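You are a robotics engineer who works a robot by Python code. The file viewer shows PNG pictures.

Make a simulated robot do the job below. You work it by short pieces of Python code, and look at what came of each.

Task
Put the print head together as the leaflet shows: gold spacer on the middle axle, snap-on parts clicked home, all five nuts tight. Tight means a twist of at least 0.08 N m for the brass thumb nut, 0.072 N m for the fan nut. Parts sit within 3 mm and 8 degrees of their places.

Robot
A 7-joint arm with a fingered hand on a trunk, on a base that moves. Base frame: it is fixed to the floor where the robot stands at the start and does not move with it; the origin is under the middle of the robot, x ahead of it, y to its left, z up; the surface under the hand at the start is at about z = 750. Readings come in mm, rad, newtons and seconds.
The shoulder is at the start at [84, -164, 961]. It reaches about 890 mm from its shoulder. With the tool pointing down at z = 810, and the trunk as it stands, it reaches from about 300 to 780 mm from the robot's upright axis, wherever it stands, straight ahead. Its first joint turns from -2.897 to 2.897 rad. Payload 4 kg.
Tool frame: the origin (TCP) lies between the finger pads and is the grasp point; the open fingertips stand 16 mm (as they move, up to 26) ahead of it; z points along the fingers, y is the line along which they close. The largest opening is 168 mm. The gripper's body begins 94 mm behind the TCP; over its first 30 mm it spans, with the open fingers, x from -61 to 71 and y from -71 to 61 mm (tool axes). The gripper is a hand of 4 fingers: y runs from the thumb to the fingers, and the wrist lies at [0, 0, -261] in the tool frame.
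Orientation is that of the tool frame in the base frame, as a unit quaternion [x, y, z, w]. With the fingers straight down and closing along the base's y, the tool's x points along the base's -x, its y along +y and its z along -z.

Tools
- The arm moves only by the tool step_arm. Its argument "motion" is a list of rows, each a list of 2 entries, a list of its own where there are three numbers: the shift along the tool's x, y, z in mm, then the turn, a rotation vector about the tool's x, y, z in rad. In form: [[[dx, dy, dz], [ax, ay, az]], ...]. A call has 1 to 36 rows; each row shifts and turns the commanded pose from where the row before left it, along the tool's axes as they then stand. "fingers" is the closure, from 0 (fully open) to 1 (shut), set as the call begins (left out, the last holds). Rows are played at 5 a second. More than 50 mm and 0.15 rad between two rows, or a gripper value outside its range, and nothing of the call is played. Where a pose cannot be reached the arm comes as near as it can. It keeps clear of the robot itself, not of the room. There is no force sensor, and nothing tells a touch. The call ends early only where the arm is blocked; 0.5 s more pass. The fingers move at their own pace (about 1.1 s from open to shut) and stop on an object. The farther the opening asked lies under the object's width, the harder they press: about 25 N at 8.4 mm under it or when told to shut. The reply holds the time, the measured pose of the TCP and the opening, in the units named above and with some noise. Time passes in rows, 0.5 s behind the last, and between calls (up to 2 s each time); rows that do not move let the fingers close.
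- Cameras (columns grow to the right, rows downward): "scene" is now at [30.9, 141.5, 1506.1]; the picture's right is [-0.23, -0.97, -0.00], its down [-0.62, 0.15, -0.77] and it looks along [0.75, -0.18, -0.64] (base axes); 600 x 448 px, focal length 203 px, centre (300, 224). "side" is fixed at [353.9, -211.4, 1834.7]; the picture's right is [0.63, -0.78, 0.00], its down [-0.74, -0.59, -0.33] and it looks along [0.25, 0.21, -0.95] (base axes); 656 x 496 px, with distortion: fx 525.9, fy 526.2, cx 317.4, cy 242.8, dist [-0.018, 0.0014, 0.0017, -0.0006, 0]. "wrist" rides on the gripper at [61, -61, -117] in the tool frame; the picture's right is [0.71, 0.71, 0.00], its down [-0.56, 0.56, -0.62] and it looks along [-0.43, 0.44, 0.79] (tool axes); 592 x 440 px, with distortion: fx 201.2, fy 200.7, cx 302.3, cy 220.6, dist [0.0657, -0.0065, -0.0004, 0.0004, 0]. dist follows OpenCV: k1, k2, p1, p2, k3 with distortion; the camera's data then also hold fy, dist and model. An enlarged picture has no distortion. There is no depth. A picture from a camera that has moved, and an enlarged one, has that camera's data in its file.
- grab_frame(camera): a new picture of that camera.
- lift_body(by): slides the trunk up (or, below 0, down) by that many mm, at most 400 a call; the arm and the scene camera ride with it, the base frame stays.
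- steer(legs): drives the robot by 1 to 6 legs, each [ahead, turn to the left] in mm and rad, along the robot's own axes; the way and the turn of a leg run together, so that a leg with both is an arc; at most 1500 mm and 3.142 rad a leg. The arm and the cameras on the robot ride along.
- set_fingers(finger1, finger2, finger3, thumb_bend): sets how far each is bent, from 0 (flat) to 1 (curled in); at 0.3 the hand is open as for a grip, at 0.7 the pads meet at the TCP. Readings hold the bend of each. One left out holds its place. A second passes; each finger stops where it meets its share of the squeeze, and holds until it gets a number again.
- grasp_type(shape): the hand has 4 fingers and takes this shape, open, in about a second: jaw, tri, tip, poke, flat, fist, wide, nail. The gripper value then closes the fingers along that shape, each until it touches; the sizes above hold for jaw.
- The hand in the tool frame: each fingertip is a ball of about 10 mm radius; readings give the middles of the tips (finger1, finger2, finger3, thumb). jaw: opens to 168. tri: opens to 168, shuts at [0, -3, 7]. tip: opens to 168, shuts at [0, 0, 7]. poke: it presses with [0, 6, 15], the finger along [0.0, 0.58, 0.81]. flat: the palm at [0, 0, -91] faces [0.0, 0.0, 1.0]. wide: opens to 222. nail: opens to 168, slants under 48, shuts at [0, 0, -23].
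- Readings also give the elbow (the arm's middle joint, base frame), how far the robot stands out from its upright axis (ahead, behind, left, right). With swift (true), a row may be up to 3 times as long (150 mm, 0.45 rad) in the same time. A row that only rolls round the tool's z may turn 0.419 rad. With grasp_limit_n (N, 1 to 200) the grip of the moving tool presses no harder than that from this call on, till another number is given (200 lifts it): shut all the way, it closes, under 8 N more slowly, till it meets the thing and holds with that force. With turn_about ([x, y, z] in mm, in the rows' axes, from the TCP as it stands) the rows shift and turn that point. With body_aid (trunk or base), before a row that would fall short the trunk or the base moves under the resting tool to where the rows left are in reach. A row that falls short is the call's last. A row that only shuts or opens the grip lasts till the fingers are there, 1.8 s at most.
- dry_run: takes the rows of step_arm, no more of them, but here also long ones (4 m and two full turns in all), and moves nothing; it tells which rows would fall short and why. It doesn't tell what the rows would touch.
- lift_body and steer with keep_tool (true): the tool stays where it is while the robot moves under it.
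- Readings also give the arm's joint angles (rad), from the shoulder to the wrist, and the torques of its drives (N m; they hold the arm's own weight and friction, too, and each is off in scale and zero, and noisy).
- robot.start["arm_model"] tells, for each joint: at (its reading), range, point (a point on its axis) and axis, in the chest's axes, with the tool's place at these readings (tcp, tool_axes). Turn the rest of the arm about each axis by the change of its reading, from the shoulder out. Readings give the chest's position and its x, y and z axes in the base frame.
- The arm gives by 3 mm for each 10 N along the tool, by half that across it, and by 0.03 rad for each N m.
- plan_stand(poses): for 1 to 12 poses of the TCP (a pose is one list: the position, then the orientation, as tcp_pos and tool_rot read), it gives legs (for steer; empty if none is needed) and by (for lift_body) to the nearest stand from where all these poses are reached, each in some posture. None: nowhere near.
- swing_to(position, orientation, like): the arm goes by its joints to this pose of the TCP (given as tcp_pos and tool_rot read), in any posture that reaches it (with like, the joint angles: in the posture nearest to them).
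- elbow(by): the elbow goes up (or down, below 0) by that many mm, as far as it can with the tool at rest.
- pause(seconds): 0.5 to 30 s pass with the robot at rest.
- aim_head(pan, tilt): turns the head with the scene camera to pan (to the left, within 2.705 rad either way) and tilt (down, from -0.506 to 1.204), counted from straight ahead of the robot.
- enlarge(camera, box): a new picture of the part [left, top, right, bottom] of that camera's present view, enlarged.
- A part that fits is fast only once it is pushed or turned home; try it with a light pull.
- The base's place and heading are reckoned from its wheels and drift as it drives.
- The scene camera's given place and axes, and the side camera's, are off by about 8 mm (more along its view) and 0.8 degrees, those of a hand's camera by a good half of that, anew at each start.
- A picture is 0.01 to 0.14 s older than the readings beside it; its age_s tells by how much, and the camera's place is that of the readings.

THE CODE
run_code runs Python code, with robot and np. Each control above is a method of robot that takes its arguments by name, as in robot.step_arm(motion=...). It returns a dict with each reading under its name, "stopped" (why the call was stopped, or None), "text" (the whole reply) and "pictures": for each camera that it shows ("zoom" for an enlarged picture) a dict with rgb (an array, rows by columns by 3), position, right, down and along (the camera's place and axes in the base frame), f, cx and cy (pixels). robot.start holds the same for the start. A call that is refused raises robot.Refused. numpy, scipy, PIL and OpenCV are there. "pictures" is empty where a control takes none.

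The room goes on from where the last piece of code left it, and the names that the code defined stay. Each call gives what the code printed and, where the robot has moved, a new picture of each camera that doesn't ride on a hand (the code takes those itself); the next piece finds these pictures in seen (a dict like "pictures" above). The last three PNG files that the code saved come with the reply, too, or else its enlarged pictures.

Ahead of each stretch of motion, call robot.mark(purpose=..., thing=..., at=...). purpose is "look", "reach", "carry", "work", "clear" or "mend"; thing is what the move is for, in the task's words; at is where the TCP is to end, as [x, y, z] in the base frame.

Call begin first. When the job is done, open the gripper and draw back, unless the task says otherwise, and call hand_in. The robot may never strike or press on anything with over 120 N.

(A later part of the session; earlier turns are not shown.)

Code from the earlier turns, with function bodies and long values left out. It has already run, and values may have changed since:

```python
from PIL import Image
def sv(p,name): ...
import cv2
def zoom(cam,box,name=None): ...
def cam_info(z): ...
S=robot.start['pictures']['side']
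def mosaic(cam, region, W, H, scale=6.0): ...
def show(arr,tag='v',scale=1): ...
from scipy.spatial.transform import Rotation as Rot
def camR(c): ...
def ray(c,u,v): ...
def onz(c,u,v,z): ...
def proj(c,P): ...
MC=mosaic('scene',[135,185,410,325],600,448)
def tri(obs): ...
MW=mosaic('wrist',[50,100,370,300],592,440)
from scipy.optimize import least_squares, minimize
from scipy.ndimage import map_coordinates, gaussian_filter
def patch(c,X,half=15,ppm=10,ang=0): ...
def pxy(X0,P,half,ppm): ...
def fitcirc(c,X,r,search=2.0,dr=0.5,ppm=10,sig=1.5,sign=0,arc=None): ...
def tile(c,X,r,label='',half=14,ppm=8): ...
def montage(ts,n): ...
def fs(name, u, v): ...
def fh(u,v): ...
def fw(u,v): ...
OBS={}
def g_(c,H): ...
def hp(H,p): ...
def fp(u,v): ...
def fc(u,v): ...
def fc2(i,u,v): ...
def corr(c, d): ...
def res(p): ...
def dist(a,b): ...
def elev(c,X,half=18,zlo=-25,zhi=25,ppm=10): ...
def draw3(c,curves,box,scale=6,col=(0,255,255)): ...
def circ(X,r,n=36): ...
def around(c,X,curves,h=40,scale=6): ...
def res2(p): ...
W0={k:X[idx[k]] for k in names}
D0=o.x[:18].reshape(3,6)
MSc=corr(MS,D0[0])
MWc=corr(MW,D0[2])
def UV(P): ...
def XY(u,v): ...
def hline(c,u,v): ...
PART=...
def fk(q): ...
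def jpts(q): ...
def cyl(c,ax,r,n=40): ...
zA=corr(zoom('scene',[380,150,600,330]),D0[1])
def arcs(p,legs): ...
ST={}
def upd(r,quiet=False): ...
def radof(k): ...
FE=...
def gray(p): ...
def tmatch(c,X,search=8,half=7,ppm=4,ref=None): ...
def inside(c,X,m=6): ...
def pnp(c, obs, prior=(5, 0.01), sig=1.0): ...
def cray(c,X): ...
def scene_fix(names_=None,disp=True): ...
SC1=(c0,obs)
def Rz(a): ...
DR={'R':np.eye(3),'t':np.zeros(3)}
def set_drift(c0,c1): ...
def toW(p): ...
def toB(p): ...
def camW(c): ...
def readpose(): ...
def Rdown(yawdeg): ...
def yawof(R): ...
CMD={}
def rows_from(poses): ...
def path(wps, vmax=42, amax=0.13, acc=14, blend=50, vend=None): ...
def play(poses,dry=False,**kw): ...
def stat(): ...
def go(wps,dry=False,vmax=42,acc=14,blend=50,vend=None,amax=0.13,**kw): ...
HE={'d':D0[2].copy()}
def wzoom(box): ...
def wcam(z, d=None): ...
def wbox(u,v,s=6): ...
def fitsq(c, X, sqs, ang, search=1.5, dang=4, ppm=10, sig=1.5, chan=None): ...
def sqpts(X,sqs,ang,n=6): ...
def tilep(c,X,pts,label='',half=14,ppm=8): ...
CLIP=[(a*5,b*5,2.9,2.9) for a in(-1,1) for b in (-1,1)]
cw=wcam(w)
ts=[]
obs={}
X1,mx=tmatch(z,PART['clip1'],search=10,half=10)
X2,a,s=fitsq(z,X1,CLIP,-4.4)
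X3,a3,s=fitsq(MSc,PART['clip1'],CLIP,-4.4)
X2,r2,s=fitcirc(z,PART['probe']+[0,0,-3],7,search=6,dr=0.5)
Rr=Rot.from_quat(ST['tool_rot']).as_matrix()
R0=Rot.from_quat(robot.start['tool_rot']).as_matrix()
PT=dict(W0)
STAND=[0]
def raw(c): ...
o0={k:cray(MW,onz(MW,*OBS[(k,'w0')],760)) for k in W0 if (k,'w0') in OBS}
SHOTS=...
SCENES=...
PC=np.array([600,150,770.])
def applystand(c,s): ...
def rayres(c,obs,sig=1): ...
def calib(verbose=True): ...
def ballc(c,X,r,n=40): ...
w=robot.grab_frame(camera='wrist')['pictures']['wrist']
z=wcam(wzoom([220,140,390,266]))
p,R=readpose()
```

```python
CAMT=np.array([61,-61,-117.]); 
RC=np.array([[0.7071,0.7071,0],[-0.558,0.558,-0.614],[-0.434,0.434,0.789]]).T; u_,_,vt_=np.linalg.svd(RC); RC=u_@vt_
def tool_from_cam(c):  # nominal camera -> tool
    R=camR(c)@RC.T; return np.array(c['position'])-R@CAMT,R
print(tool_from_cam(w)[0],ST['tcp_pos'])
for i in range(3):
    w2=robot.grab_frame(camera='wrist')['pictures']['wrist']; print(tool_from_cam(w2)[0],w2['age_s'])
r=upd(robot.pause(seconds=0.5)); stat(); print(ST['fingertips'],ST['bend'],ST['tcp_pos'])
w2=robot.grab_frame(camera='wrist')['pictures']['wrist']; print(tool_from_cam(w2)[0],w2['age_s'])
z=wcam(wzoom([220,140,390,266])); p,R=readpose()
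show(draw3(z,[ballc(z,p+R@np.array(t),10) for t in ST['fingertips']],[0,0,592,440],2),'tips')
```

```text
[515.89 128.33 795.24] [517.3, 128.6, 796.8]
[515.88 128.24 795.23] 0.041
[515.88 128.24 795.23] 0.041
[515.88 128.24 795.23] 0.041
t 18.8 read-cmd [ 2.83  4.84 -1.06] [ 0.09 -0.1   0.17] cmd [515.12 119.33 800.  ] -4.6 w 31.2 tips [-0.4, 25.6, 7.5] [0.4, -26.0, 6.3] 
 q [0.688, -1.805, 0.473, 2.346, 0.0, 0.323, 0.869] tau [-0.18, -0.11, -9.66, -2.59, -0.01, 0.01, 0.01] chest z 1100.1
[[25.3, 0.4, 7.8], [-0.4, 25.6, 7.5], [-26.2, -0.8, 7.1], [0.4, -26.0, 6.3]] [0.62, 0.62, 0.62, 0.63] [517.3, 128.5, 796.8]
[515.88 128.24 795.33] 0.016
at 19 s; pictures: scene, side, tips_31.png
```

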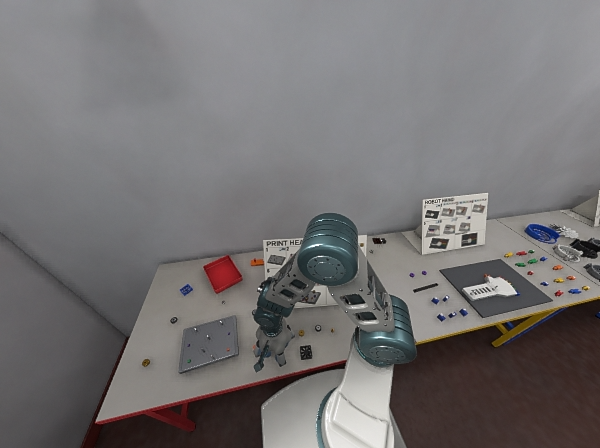

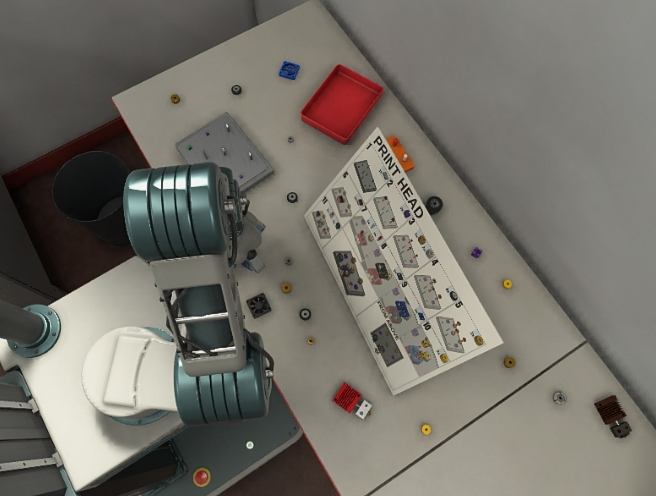

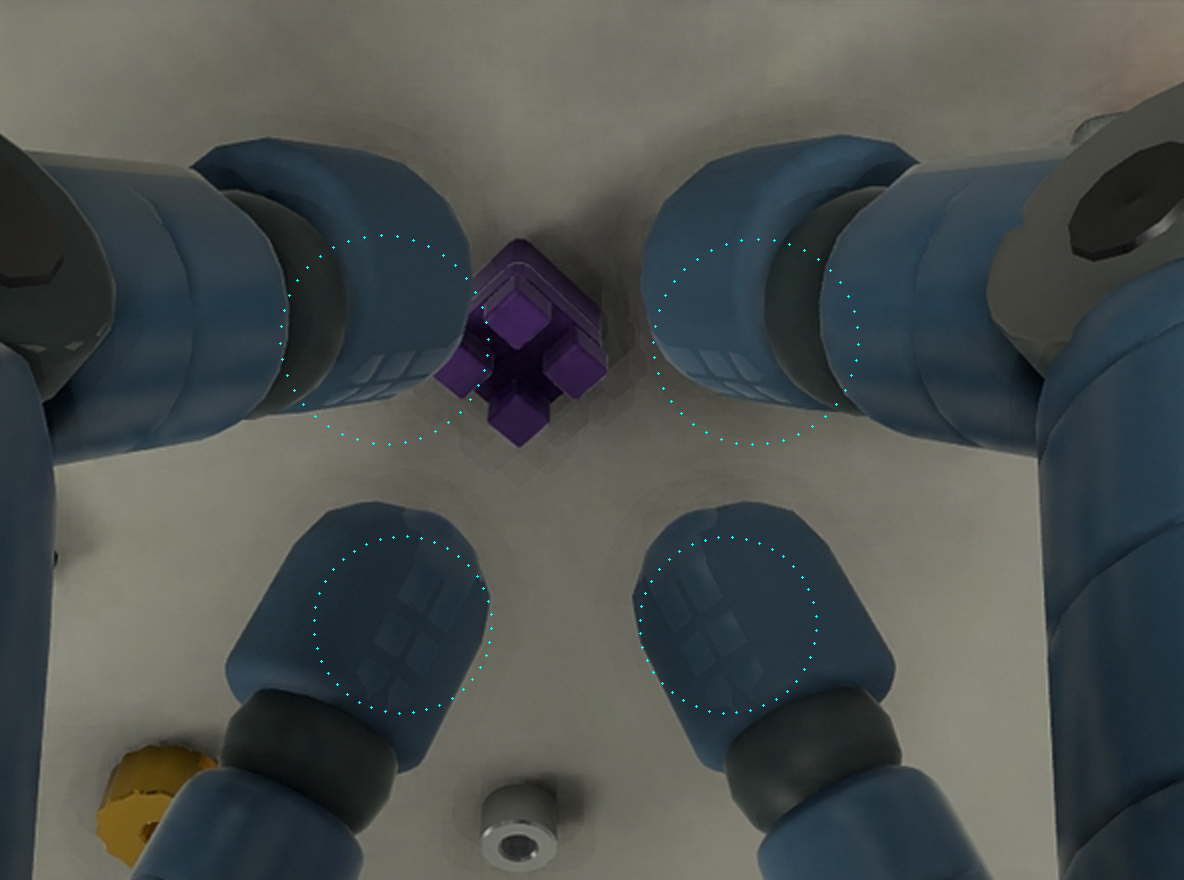

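```python
w=w2; cw=wcam(w); ts=[];obs={}
for k in ['spacer2','spacer1']:
    z=wcam(wzoom(wbox(*proj(cw,FE[k])))); X1,mx=tmatch(z,FE[k],search=6); r_,sg=radof(k); X2,r2,s=fitcirc(z,X1,r_,search=1.5,dr=0.2,sign=sg)
    print(k,X2-FE[k],mx,r2); obs[k]=cray(z,X2); ts.append(tile(z,X2,r2,k,ppm=12))
z=wcam(wzoom(wbox(*proj(cw,PART['clip1'])))); X2,a,s=fitsq(z,PART['clip1'],CLIP,-4.4,search=2.5); print(X2-PART['clip1'],a); obs['clip1']=cray(z,X2)
ts.append(tilep(z,X2,sqpts(X2,CLIP,a),'clip1',ppm=12))
PYAW=-14.05
for k,h in (('pegR',2.3),('pegO',2.8)):
    z=wcam(wzoom(wbox(*proj(cw,PT[k])))); X2,a,s=fitsq(z,PT[k],[(0,0,h,h)],PYAW,search=3,dang=0); print(k,X2-PT[k],a); obs[k]=cray(z,X2)
    ts.append(tilep(z,X2,sqpts(X2,[(0,0,h,h)],a),k,ppm=12))
    X2,a,s=fitsq(MSc,PT[k],[(0,0,h,h)],PYAW,search=1,dang=0); print(k,X2-PT[k],a); ts.append(tilep(MSc,X2,sqpts(X2,[(0,0,h,h)],a),k+' side',ppm=12))
show(montage(ts,4),'wf')
# start pose: tool from the wrist camera's fitted pose and the mounting estimate
def invd(d): return np.r_[-Rot.from_rotvec(d[3:]).as_matrix().T@d[:3],-d[3:]]
def tool_from_true(c): return tool_from_cam(corr(c,invd(HE['d'])))
p,R=tool_from_true(MWc); print(p)
ts=[]
for i,t in enumerate([[94,0,7],[0,94,7],[-94,0,7],[0,-94,7]]):
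    X=p+R@np.array(t)
    for c_,hh in ((MSc,90),(zA,40),(MWc,130)):
        if inside(c_,X,10): ts.append(around(c_,X,[ballc(c_,X,10)],hh,220/hh))
show(montage(ts,4),'tips')
```

```text
spacer2 [-1.68 -0.25  0.  ] 0.758304238319397 2.871187712496323
spacer1 [-1.59 -1.1   0.  ] 0.574562132358551 2.6541525047792245
[-1.54  0.17  0.  ] -5.492749528452598
pegR [-1.33 -0.63  0.  ] -13.408572061547794
pegR [0.91 0.49 0.  ] -14.56727280969109
pegO [-1.66 -0.65  0.  ] -13.6301894499438
pegO [0.49 0.54 0.  ] -13.783107765286168
[ 270.26 -277.37 1074.74]
at 19 s; pictures: wf_32.png, tips_33.png
```

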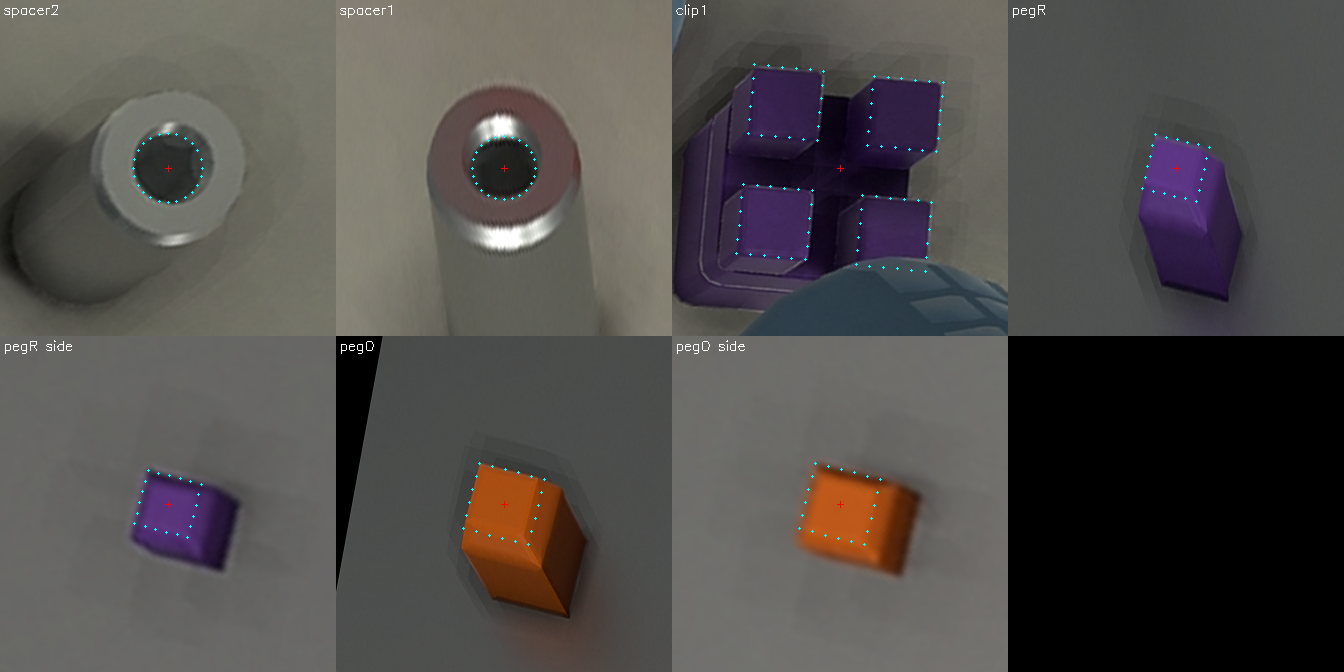

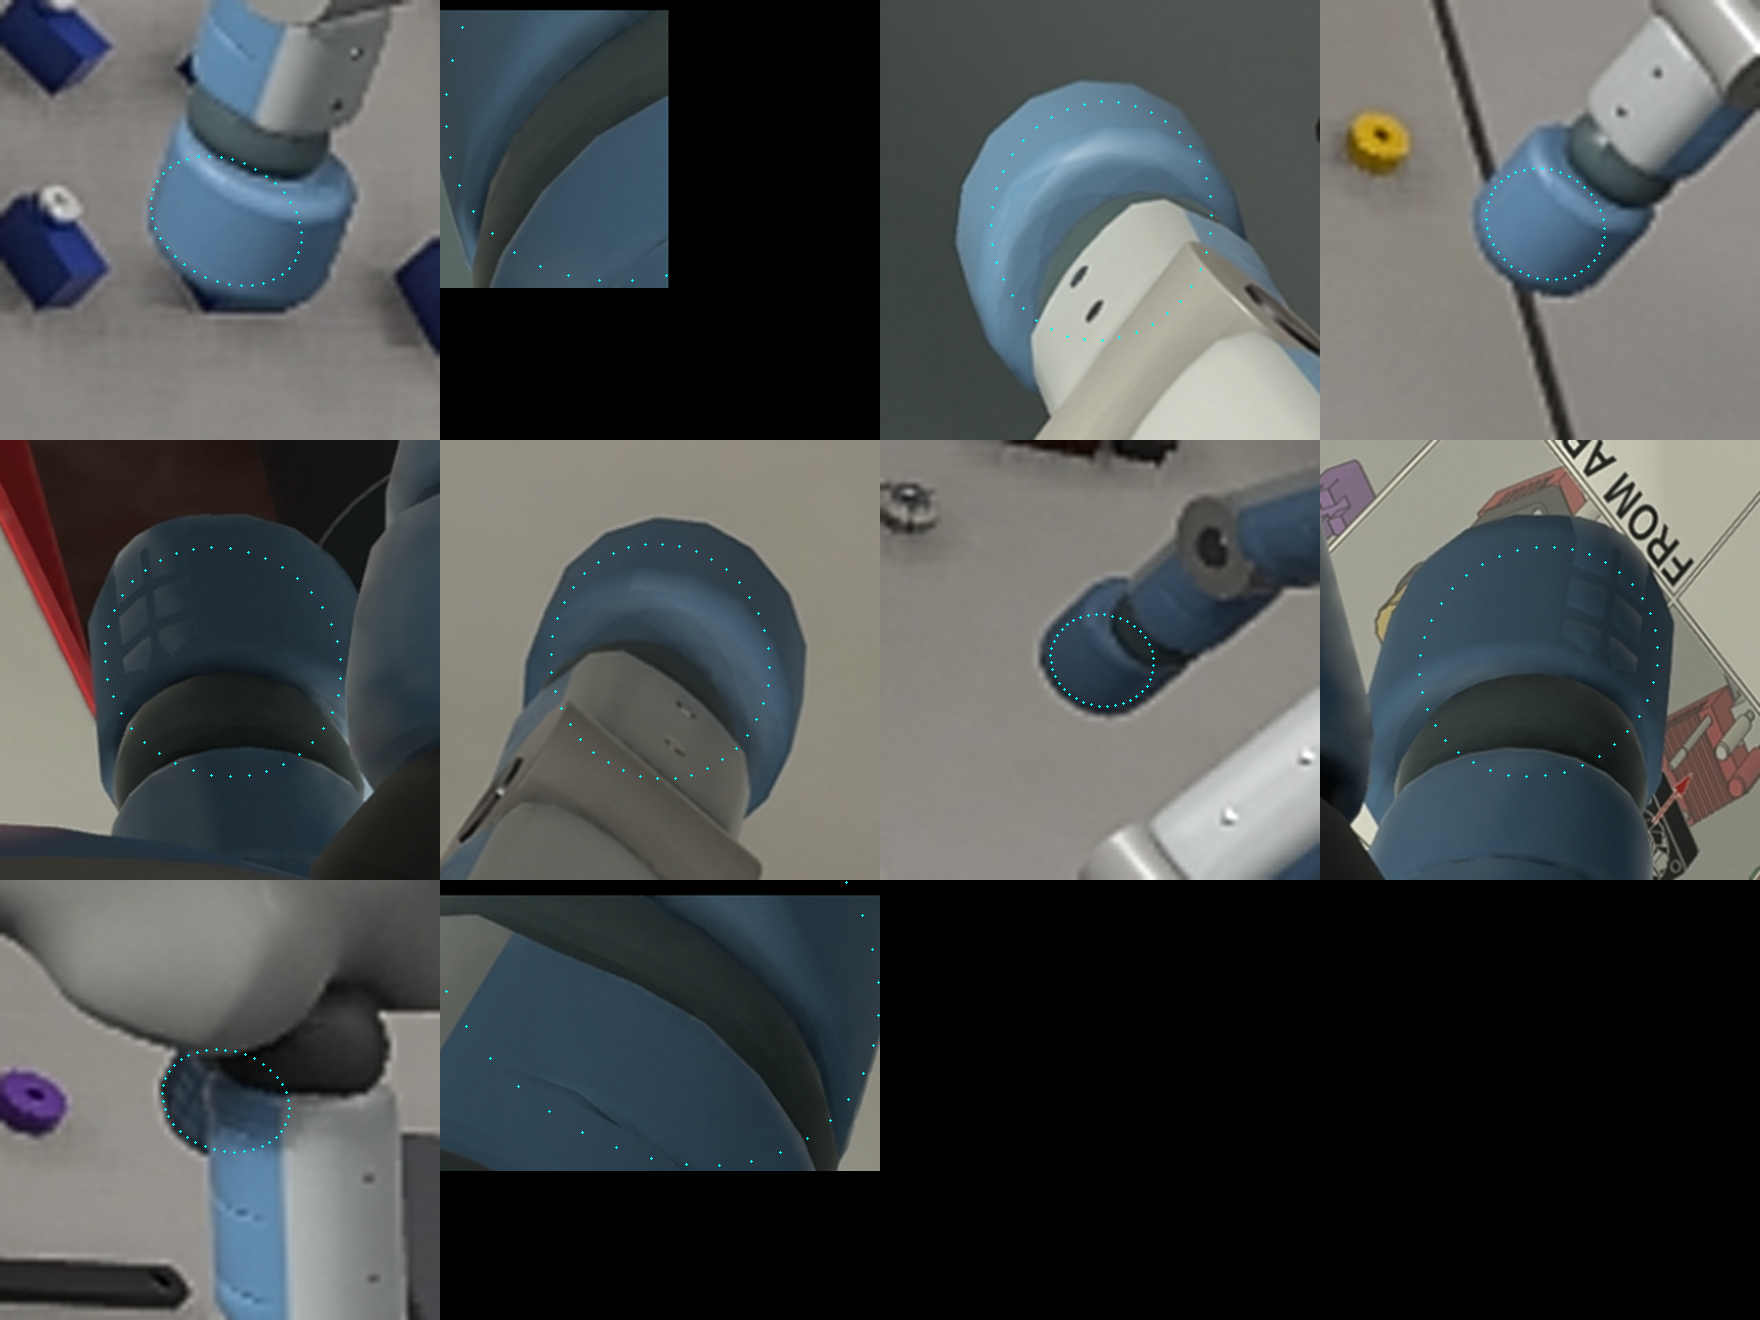

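```python
import inspect
SHOTS.append(dict(cam=raw(w),stand=1,obs={k:(PT[k].copy(),obs[k]) for k in ('spacer2','clip1','pegR','pegO')},tcp=np.array(ST['tcp_pos']),rot=np.array(ST['tool_rot'])))
GP=[-1.2,0.7]
def calib(verbose=True):
    ns=max(s['stand'] for s in SHOTS+SCENES)+1; n=len(SHOTS); m=len(SCENES)
    def f(p):
        he=p[:6]; hs=p[6:12]; g=p[12:15]; st=p[15:15+3*ns].reshape(ns,3); e=p[15+3*ns:].reshape(-1,6)
        S=[np.r_[s[0],s[1],g[0],g[1],g[2],s[2]] for s in st]
        out=[he/np.r_[[3.5,3.5,4],[.007]*3],hs/np.r_[[5,5,8],[.012]*3],(g-[GP[0],0,0])/[GP[1],.002,.002],(st/[10,10,.02]).ravel(),(e/np.r_[[.6]*3,[.0015]*3]).ravel()]
        for i,s in enumerate(SHOTS): out.append(rayres(corr(corr(applystand(s['cam'],S[s['stand']]),e[i]),he),list(s['obs'].values())))
        for i,s in enumerate(SCENES): out.append(rayres(corr(corr(applystand(s['cam'],S[s['stand']]),e[n+i]),hs),s['obs'],1.5))
        return np.concatenate(out)
    x0=np.zeros(15+3*ns+6*(n+m)); x0[:6]=HE['d']; x0[6:12]=HE['scene']
    s=least_squares(f,x0,loss='soft_l1',f_scale=2,x_scale='jac'); sd=np.sqrt(np.diag(np.linalg.inv(s.jac.T@s.jac)))
    u=[1,1,1,57.3,57.3,57.3]
    if verbose:
        print('cost',round(s.cost,1),'HE',s.x[:6]*u,'sd',sd[:6]*u,'tool-frame shift',RC@s.x[:3]); print('scene',s.x[6:12]*u,'g',s.x[12:15]*[1,57.3,57.3],sd[12:15]*[1,57.3,57.3]); print('stands',s.x[15:15+3*ns].reshape(ns,3)*[1,1,57.3])
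        print('shot err',s.x[15+3*ns:].reshape(-1,6)[:n][-6:]*u)
    HE['d']=s.x[:6].copy(); HE['scene']=s.x[6:12].copy(); g=s.x[12:15]; st=s.x[15:15+3*ns].reshape(ns,3)[STAND[0]]
    DR['R']=Rot.from_rotvec([g[1],g[2],st[2]]).as_matrix(); DR['t']=PC+np.r_[st[:2],g[0]]-DR['R']@PC
    return s
s=calib()
cw=wcam(w); d,e=pnp(cw,list(SHOTS[-1]['obs'].values()),prior=(1,.002)); print(d,e)
p,R=tool_from_true(corr(cw,d)); print('tool by sight',p,yawof(R),R[:,2]*57.3,' by reading',readpose()[0])
z=wcam(wzoom([220,140,390,266]),d)
show(draw3(z,[ballc(z,p+R@np.array(t),10) for t in ST['fingertips']],[0,0,592,440],2),'tips')
```

```text
cost 28.6 HE [ 1.35  4.71 -2.53  0.57  0.22  0.14] sd [1.97 1.3  1.07 0.09 0.17 0.22] tool-frame shift [-0.57  2.48 -4.89]
scene [ 2.36 -2.61 -2.61  0.22  0.6  -1.3 ] g [-0.99  0.05 -0.01] [0.7  0.08 0.07]
stands [[ 0.53 -2.43 -0.07]
 [ 0.9  -4.15  0.18]]
shot err [[ 0.05  0.11 -0.12 -0.03 -0.01 -0.01]
 [-0.45 -0.29 -0.1   0.04 -0.03  0.08]
 [ 0.43  0.3   0.16  0.01  0.04 -0.07]]
[ 0.44  0.5   0.18  0.    0.   -0.  ] [0.06 0.08 0.13 0.1 ]
tool by sight [517.51 123.85 794.38] -4.3074646937963506 [ -0.11  -0.   -57.3 ]  by reading [518.26 124.06 795.77]
at 19 s; pictures: tips_34.png
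```

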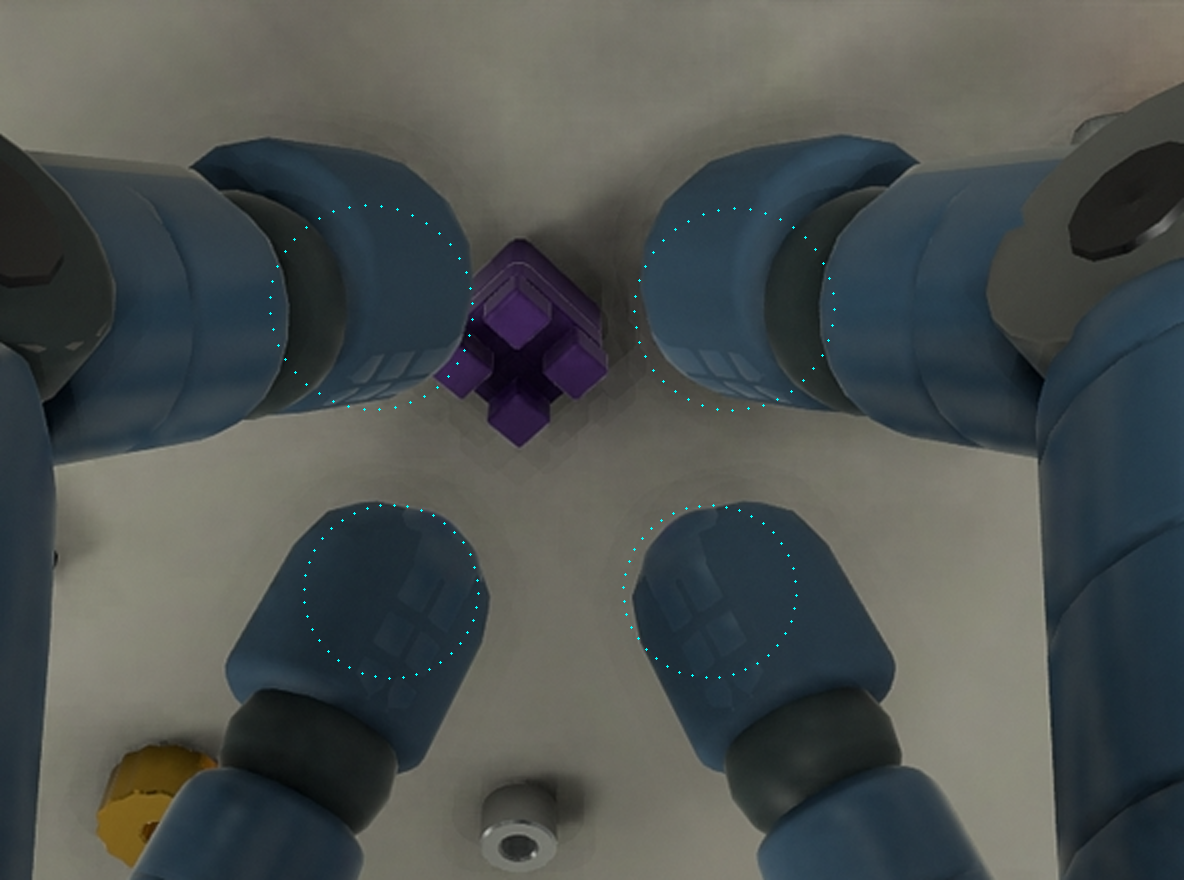

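```python
HE['d'][0]-=0.8
def sight(obs,c,prior=(1.0,.002),sync=True,verbose=True):
    d,e=pnp(c,obs,prior=prior); p,R=tool_from_true(corr(c,d))
    if verbose: print('sight: tool',p,'yaw',round(yawof(R),2),'tilt',R[:2,2]*57.3,'| minus cmd',p-CMD['p'],'| minus reading',p-readpose()[0],'| res',e)
    if sync: CMD['p']=p.copy(); CMD['R']=Rdown(yawof(R))
    return d,p,R
d,p,R=sight(list(SHOTS[-1]['obs'].values()),wcam(w))
ZT=748.8
c=PART['clip1']
go([(np.r_[c[:2],786],-4.9),(np.r_[c[:2],ZT+12.5+7],-4.9)],vmax=7,acc=5,blend=5)
def grip(f,n=1,**kw):
    r=upd(robot.step_arm(motion=[[[0,0,0],[0,0,0]]]*n,fingers=f,**kw)); stat(); print(' tips',ST['fingertips'],'bend',ST['bend']); return r
def look(box=[230,150,378,260],balls=True,d=None,extra=[]):
    z=wcam(wzoom(box),d); p,R=tool_from_true(z)
    show(draw3(z,([ballc(z,p+R@np.array(t),10) for t in ST['fingertips']] if balls else [])+extra,[0,0,592,440],2),'look'); return z
z=look()
grip(1.0,grasp_limit_n=18)
z=look()
```

```text
sight: tool [518.11 124.35 794.36] yaw -4.3 tilt [-0.1   0.01] | minus cmd [ 3.    5.02 -5.64] | minus reading [-0.15  0.29 -1.42] | res [0.06 0.07 0.14 0.1 ]
t 20.1 read-cmd [ 1.07 -0.95  2.07] [-0.02  0.07 -0.02] cmd [515.12 119.33 768.3 ] -4.9 w 31.0 tips [-0.4, 25.6, 7.5] [0.4, -26.0, 6.3] 
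 q [0.689, -1.798, 0.564, 2.346, 0.0, 0.234, 0.869] tau [0.02, -0.47, -9.85, -1.85, -0.01, -0.05, 0.08] chest z 1100.1
t 21.6 read-cmd [ 0.96 -0.66  2.27] [ 0.05 -0.01 -0.02] cmd [515.12 119.33 768.3 ] -4.9 w 11.0 tips [0.0, 14.8, 7.2] [0.7, -13.7, 5.6] 
 q [0.689, -1.799, 0.564, 2.346, 0.0, 0.234, 0.871] tau [-0.38, -0.15, -9.93, -2.06, -0.02, 0.0, 0.03] chest z 1100.1
 tips [[14.3, 0.3, 6.7], [0.0, 14.8, 7.2], [-14.3, 0.0, 5.7], [0.7, -13.7, 5.6]] bend [0.68, 0.68, 0.68, 0.67]
at 22 s; pictures: scene, side, look_35.png, look_36.png
```

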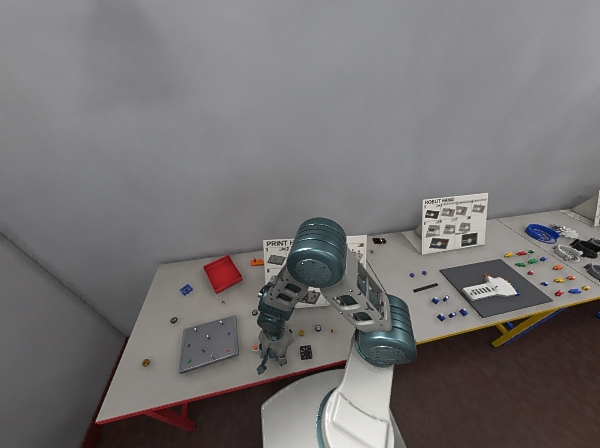

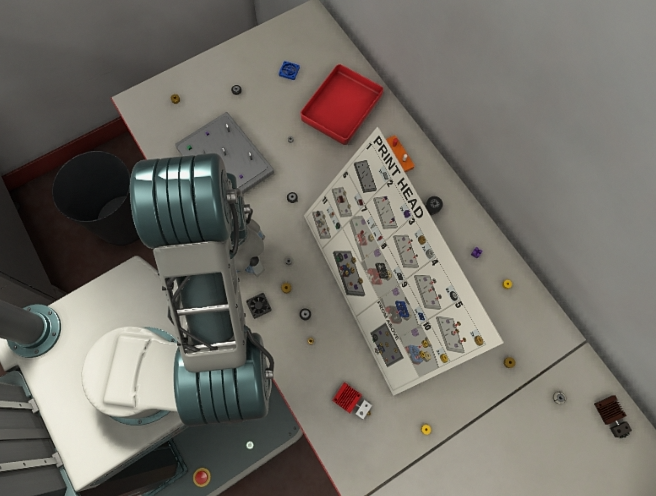

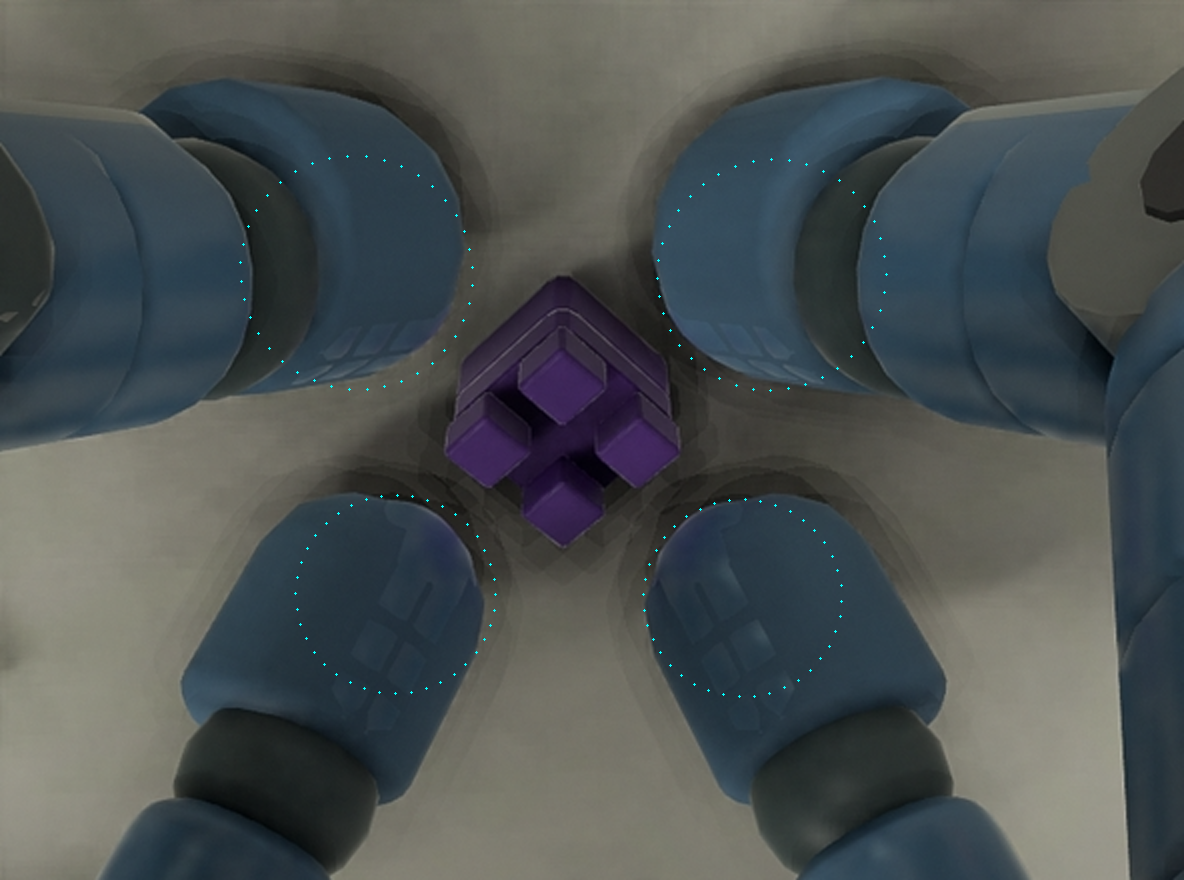

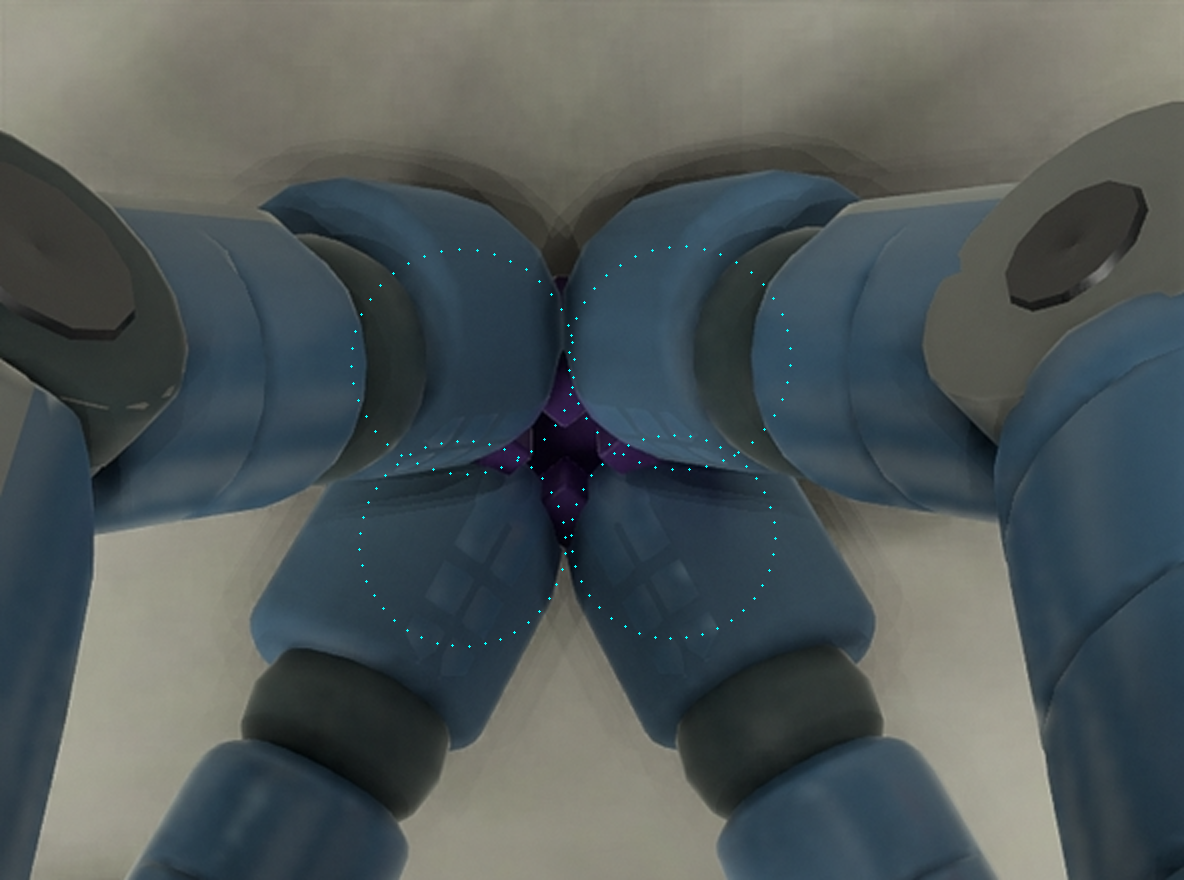

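```python
def szoom(X,s=6):
    c0=corr(camW(robot.grab_frame(camera='scene')['pictures']['scene']),HE['scene']); u,v=proj(c0,X)
    bw,bh=int(600/s),int(448/s); x0=int(np.clip(u-bw/2,0,600-bw)); y0=int(np.clip(v-bh/2,0,448-bh))
    return corr(camW(zoom('scene',[x0,y0,x0+bw,y0+bh])),HE['scene'])
def sdzoom(X,s=6):
    u,v=proj(corr(S,D0[0]),X); bw,bh=int(656/s)+1,int(496/s); x0=int(np.clip(u-bw/2,0,656-bw)); y0=int(np.clip(v-bh/2,0,496-bh))
    return corr(zoom('side',[x0,y0,x0+bw,y0+bh]),D0[0])
S=robot.start['pictures']['side']
zs_=szoom(PART['clip1']); p,R=CMD['p'],CMD['R']
a=around(zs_,PART['clip1'],[ballc(zs_,p+R@np.array(t),10,24) for t in ST['fingertips']]+[sqpts(PART['clip1'],[(0,0,8,8)],-4.9)],70,6)
zd=sdzoom(PART['clip1'])
b=around(zd,PART['clip1'],[ballc(zd,p+R@np.array(t),10,24) for t in ST['fingertips']]+[sqpts(PART['clip1'],[(0,0,8,8)],-4.9)],140,3)
show(montage([a,b],2),'chk')
z=wzoom(wbox(300,205)); show(z['rgb'],'look',2.5)
```

```text
at 22 s; pictures: chk_37.png, look_38.png
```

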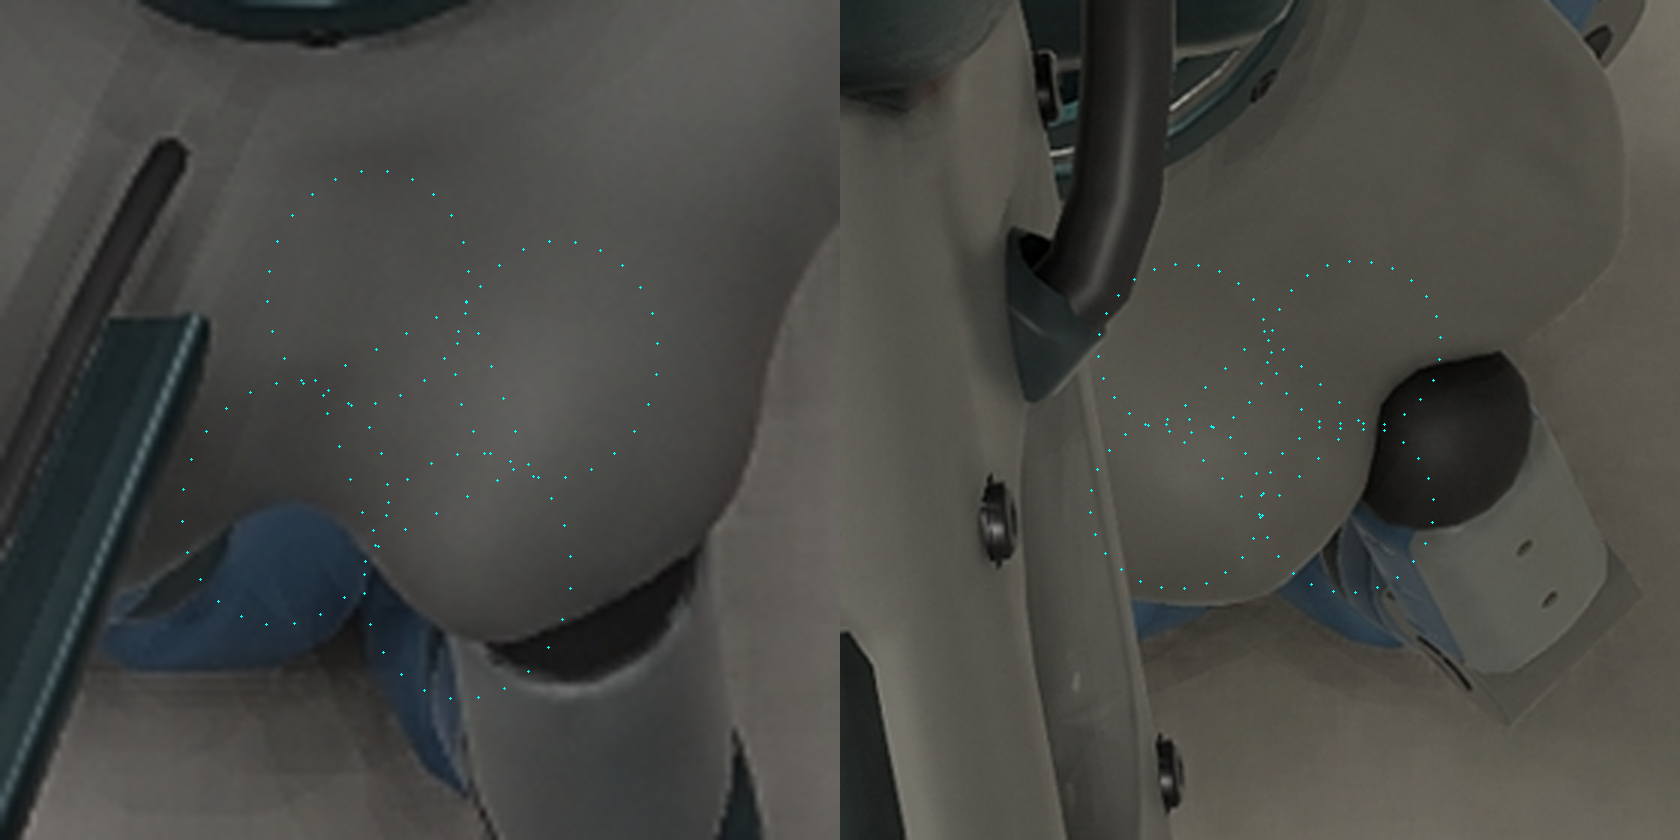

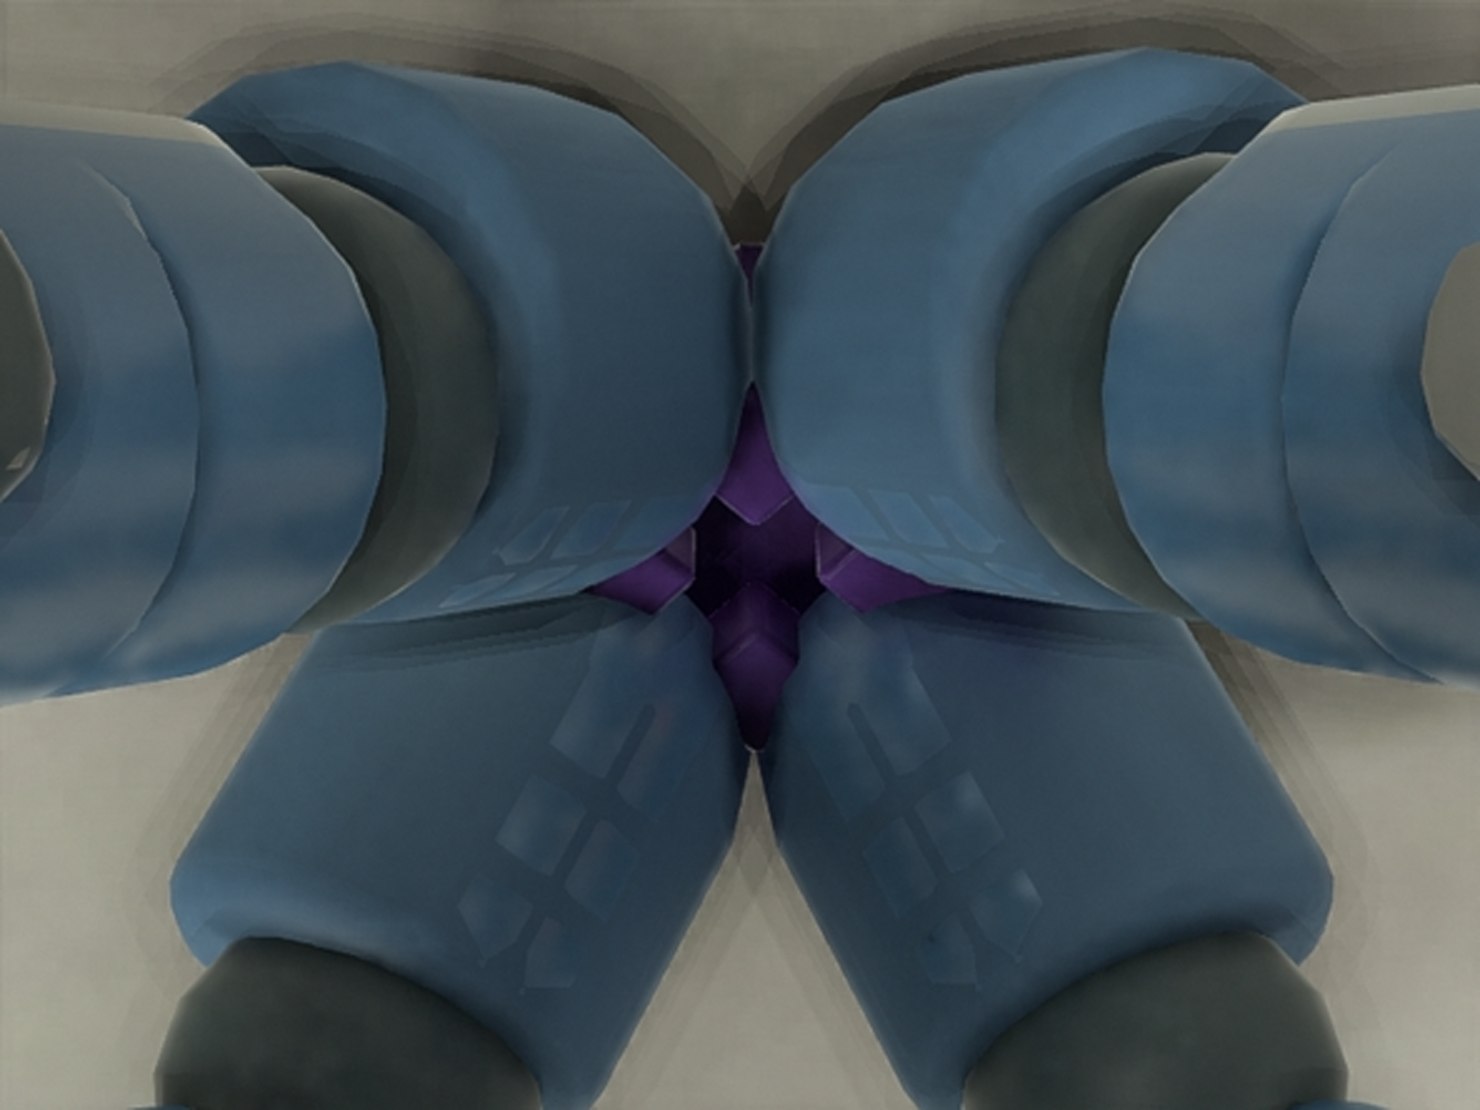

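```python
zz=wcam(wzoom([230,150,378,260])); pz,Rzz=tool_from_true(zz)
im=np.array(Image.open('look_35.png').convert('RGB')).astype(int)
mask=((im[...,2]-im[...,0])>14)&(im[...,1]>im[...,0])
mask=cv2.morphologyEx(mask.astype(np.uint8),cv2.MORPH_OPEN,np.ones((7,7)))
cnts,_=cv2.findContours(mask,cv2.RETR_EXTERNAL,cv2.CHAIN_APPROX_NONE); P=np.vstack([c_[:,0] for c_ in cnts if len(c_)>200]).astype(float)+.5
sel={2:P[(P[:,0]<563)&(P[:,1]>470)&(P[:,0]>200)&(P[:,1]<640+(P[:,0]-200)*0.55)&(P[:,0]<500)],
     1:P[(P[:,0]>630)&(P[:,1]>470)&(P[:,0]<930)&(P[:,1]<640+(930-P[:,0])*0.55)],
     3:P[(P[:,0]<480)&(P[:,0]>250)&(P[:,1]<420)&((P[:,0]>330)|(P[:,1]<100)|(P[:,1]>385))],
     0:P[(P[:,0]>640)&(P[:,0]<870)&(P[:,1]<420)&((P[:,0]<785)|(P[:,1]<100)|(P[:,1]>385))]}
dirs={0:[1,0,0],1:[0,1,0],2:[-1,0,0],3:[0,-1,0]}
rays={}
for i,Q in sel.items():
    Q=Q[::6]; rays[i]=np.array([Rzz.T@ray(zz,u/2,v/2)[1] for u,v in Q])
oc=Rzz.T@(zz['position']-pz); print(oc)
def sdf(X,i,p):
    rho,z0,th,Rr,re,tap,wy=p[:7]; e=np.array(dirs[i],float); ax=-np.sin(th)*e+np.cos(th)*np.array([0,0,1.]); lat=np.cross(ax,e); lat/=np.linalg.norm(lat); nn=np.cross(lat,ax)
    Y=X-(rho*e+[p[7],-p[7]*0+p[7],z0]); a=Y@ax; r=np.hypot((Y@lat)/wy,Y@nn)
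    dr=r-(Rr-tap*a-re); da=a+re
    return np.hypot(np.maximum(dr,0),np.maximum(da,0))+np.minimum(np.maximum(dr,da),0)-re
tt=np.arange(100,200,0.25)
def f(p): return np.concatenate([sdf(oc+rays[i][:,None]*tt[None,:,None],i,p).min(1) for i in rays]+[[(p[6]-1)/0.3]])
s=least_squares(f,[20,15,0.7,12,7,0.02,1,0],loss='soft_l1',f_scale=.2); print(s.x,np.degrees(s.x[2]),np.abs(s.fun).mean())
TIPP=s.x.copy()
g=np.mgrid[5:60:.1,-25:30:.1]; X=np.stack([g[0],0*g[0],g[1]],-1); ins=sdf(X,0,np.r_[s.x[:7],0])<0
i=np.argmin(np.where(ins,g[0],99)); print('innermost',g[0].ravel()[i],g[1].ravel()[i]); i=np.argmax(np.where(ins,g[1],-99)); print('lowest',g[0].ravel()[i],g[1].ravel()[i])
for zq in range(0,21,2): k=int((zq+25)*10); print(zq, g[0][:,k][ins[:,k]].min().round(1) if ins[:,k].any() else None,end='; ')
v=im.astype(np.uint8).copy()
for Q in sel.values():
    for u,w_ in Q[::6]: cv2.circle(v,(int(u),int(w_)),2,(255,255,0),-1)
show(v,'sil')
```

```text
[  59.86  -59.08 -121.89]
[22.96 17.86  0.61 12.46 11.08 -0.    0.98 -0.31] 34.77693610040641 0.16131199198404841
innermost 17.1 7.300000000000004
lowest 29.700000000000003 20.6
0 20.3; 2 18.9; 4 17.9; 6 17.3; 8 17.1; 10 17.3; 12 17.9; 14 18.9; 16 20.6; 18 23.2; 20 26.8;
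at 22 s; pictures: sil_39.png
```

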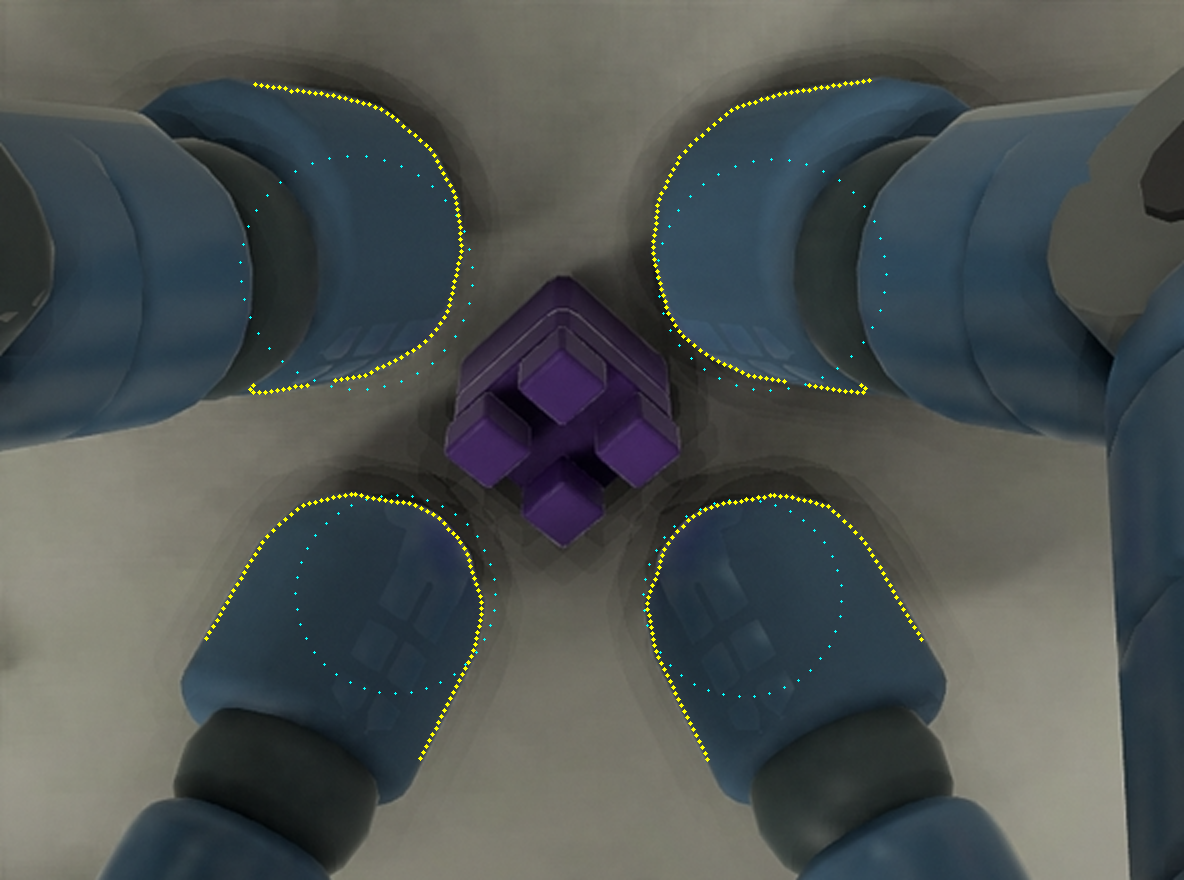

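```python
robot.mark(purpose='carry',thing='purple clip',at=toB(PT['pegR']+[0,0,14]).round(0).tolist())
go([(np.r_[CMD['p'][:2],812],None)],vmax=12,acc=6)
z=look(balls=False)
```

```text
t 23.2 read-cmd [ 1.26 -1.5   2.87] [ 0.05 -0.01 -0.51] cmd [515.12 119.33 812.  ] -4.9 w 11.0 tips [0.0, 14.8, 7.2] [0.7, -13.7, 5.6] 
 q [0.691, -1.801, 0.387, 2.379, 0.0, 0.375, 0.88] tau [-0.81, 0.41, -8.73, -3.02, -0.02, 0.09, 0.01] chest z 1100.1
at 23 s; pictures: scene, side, look_40.png
```

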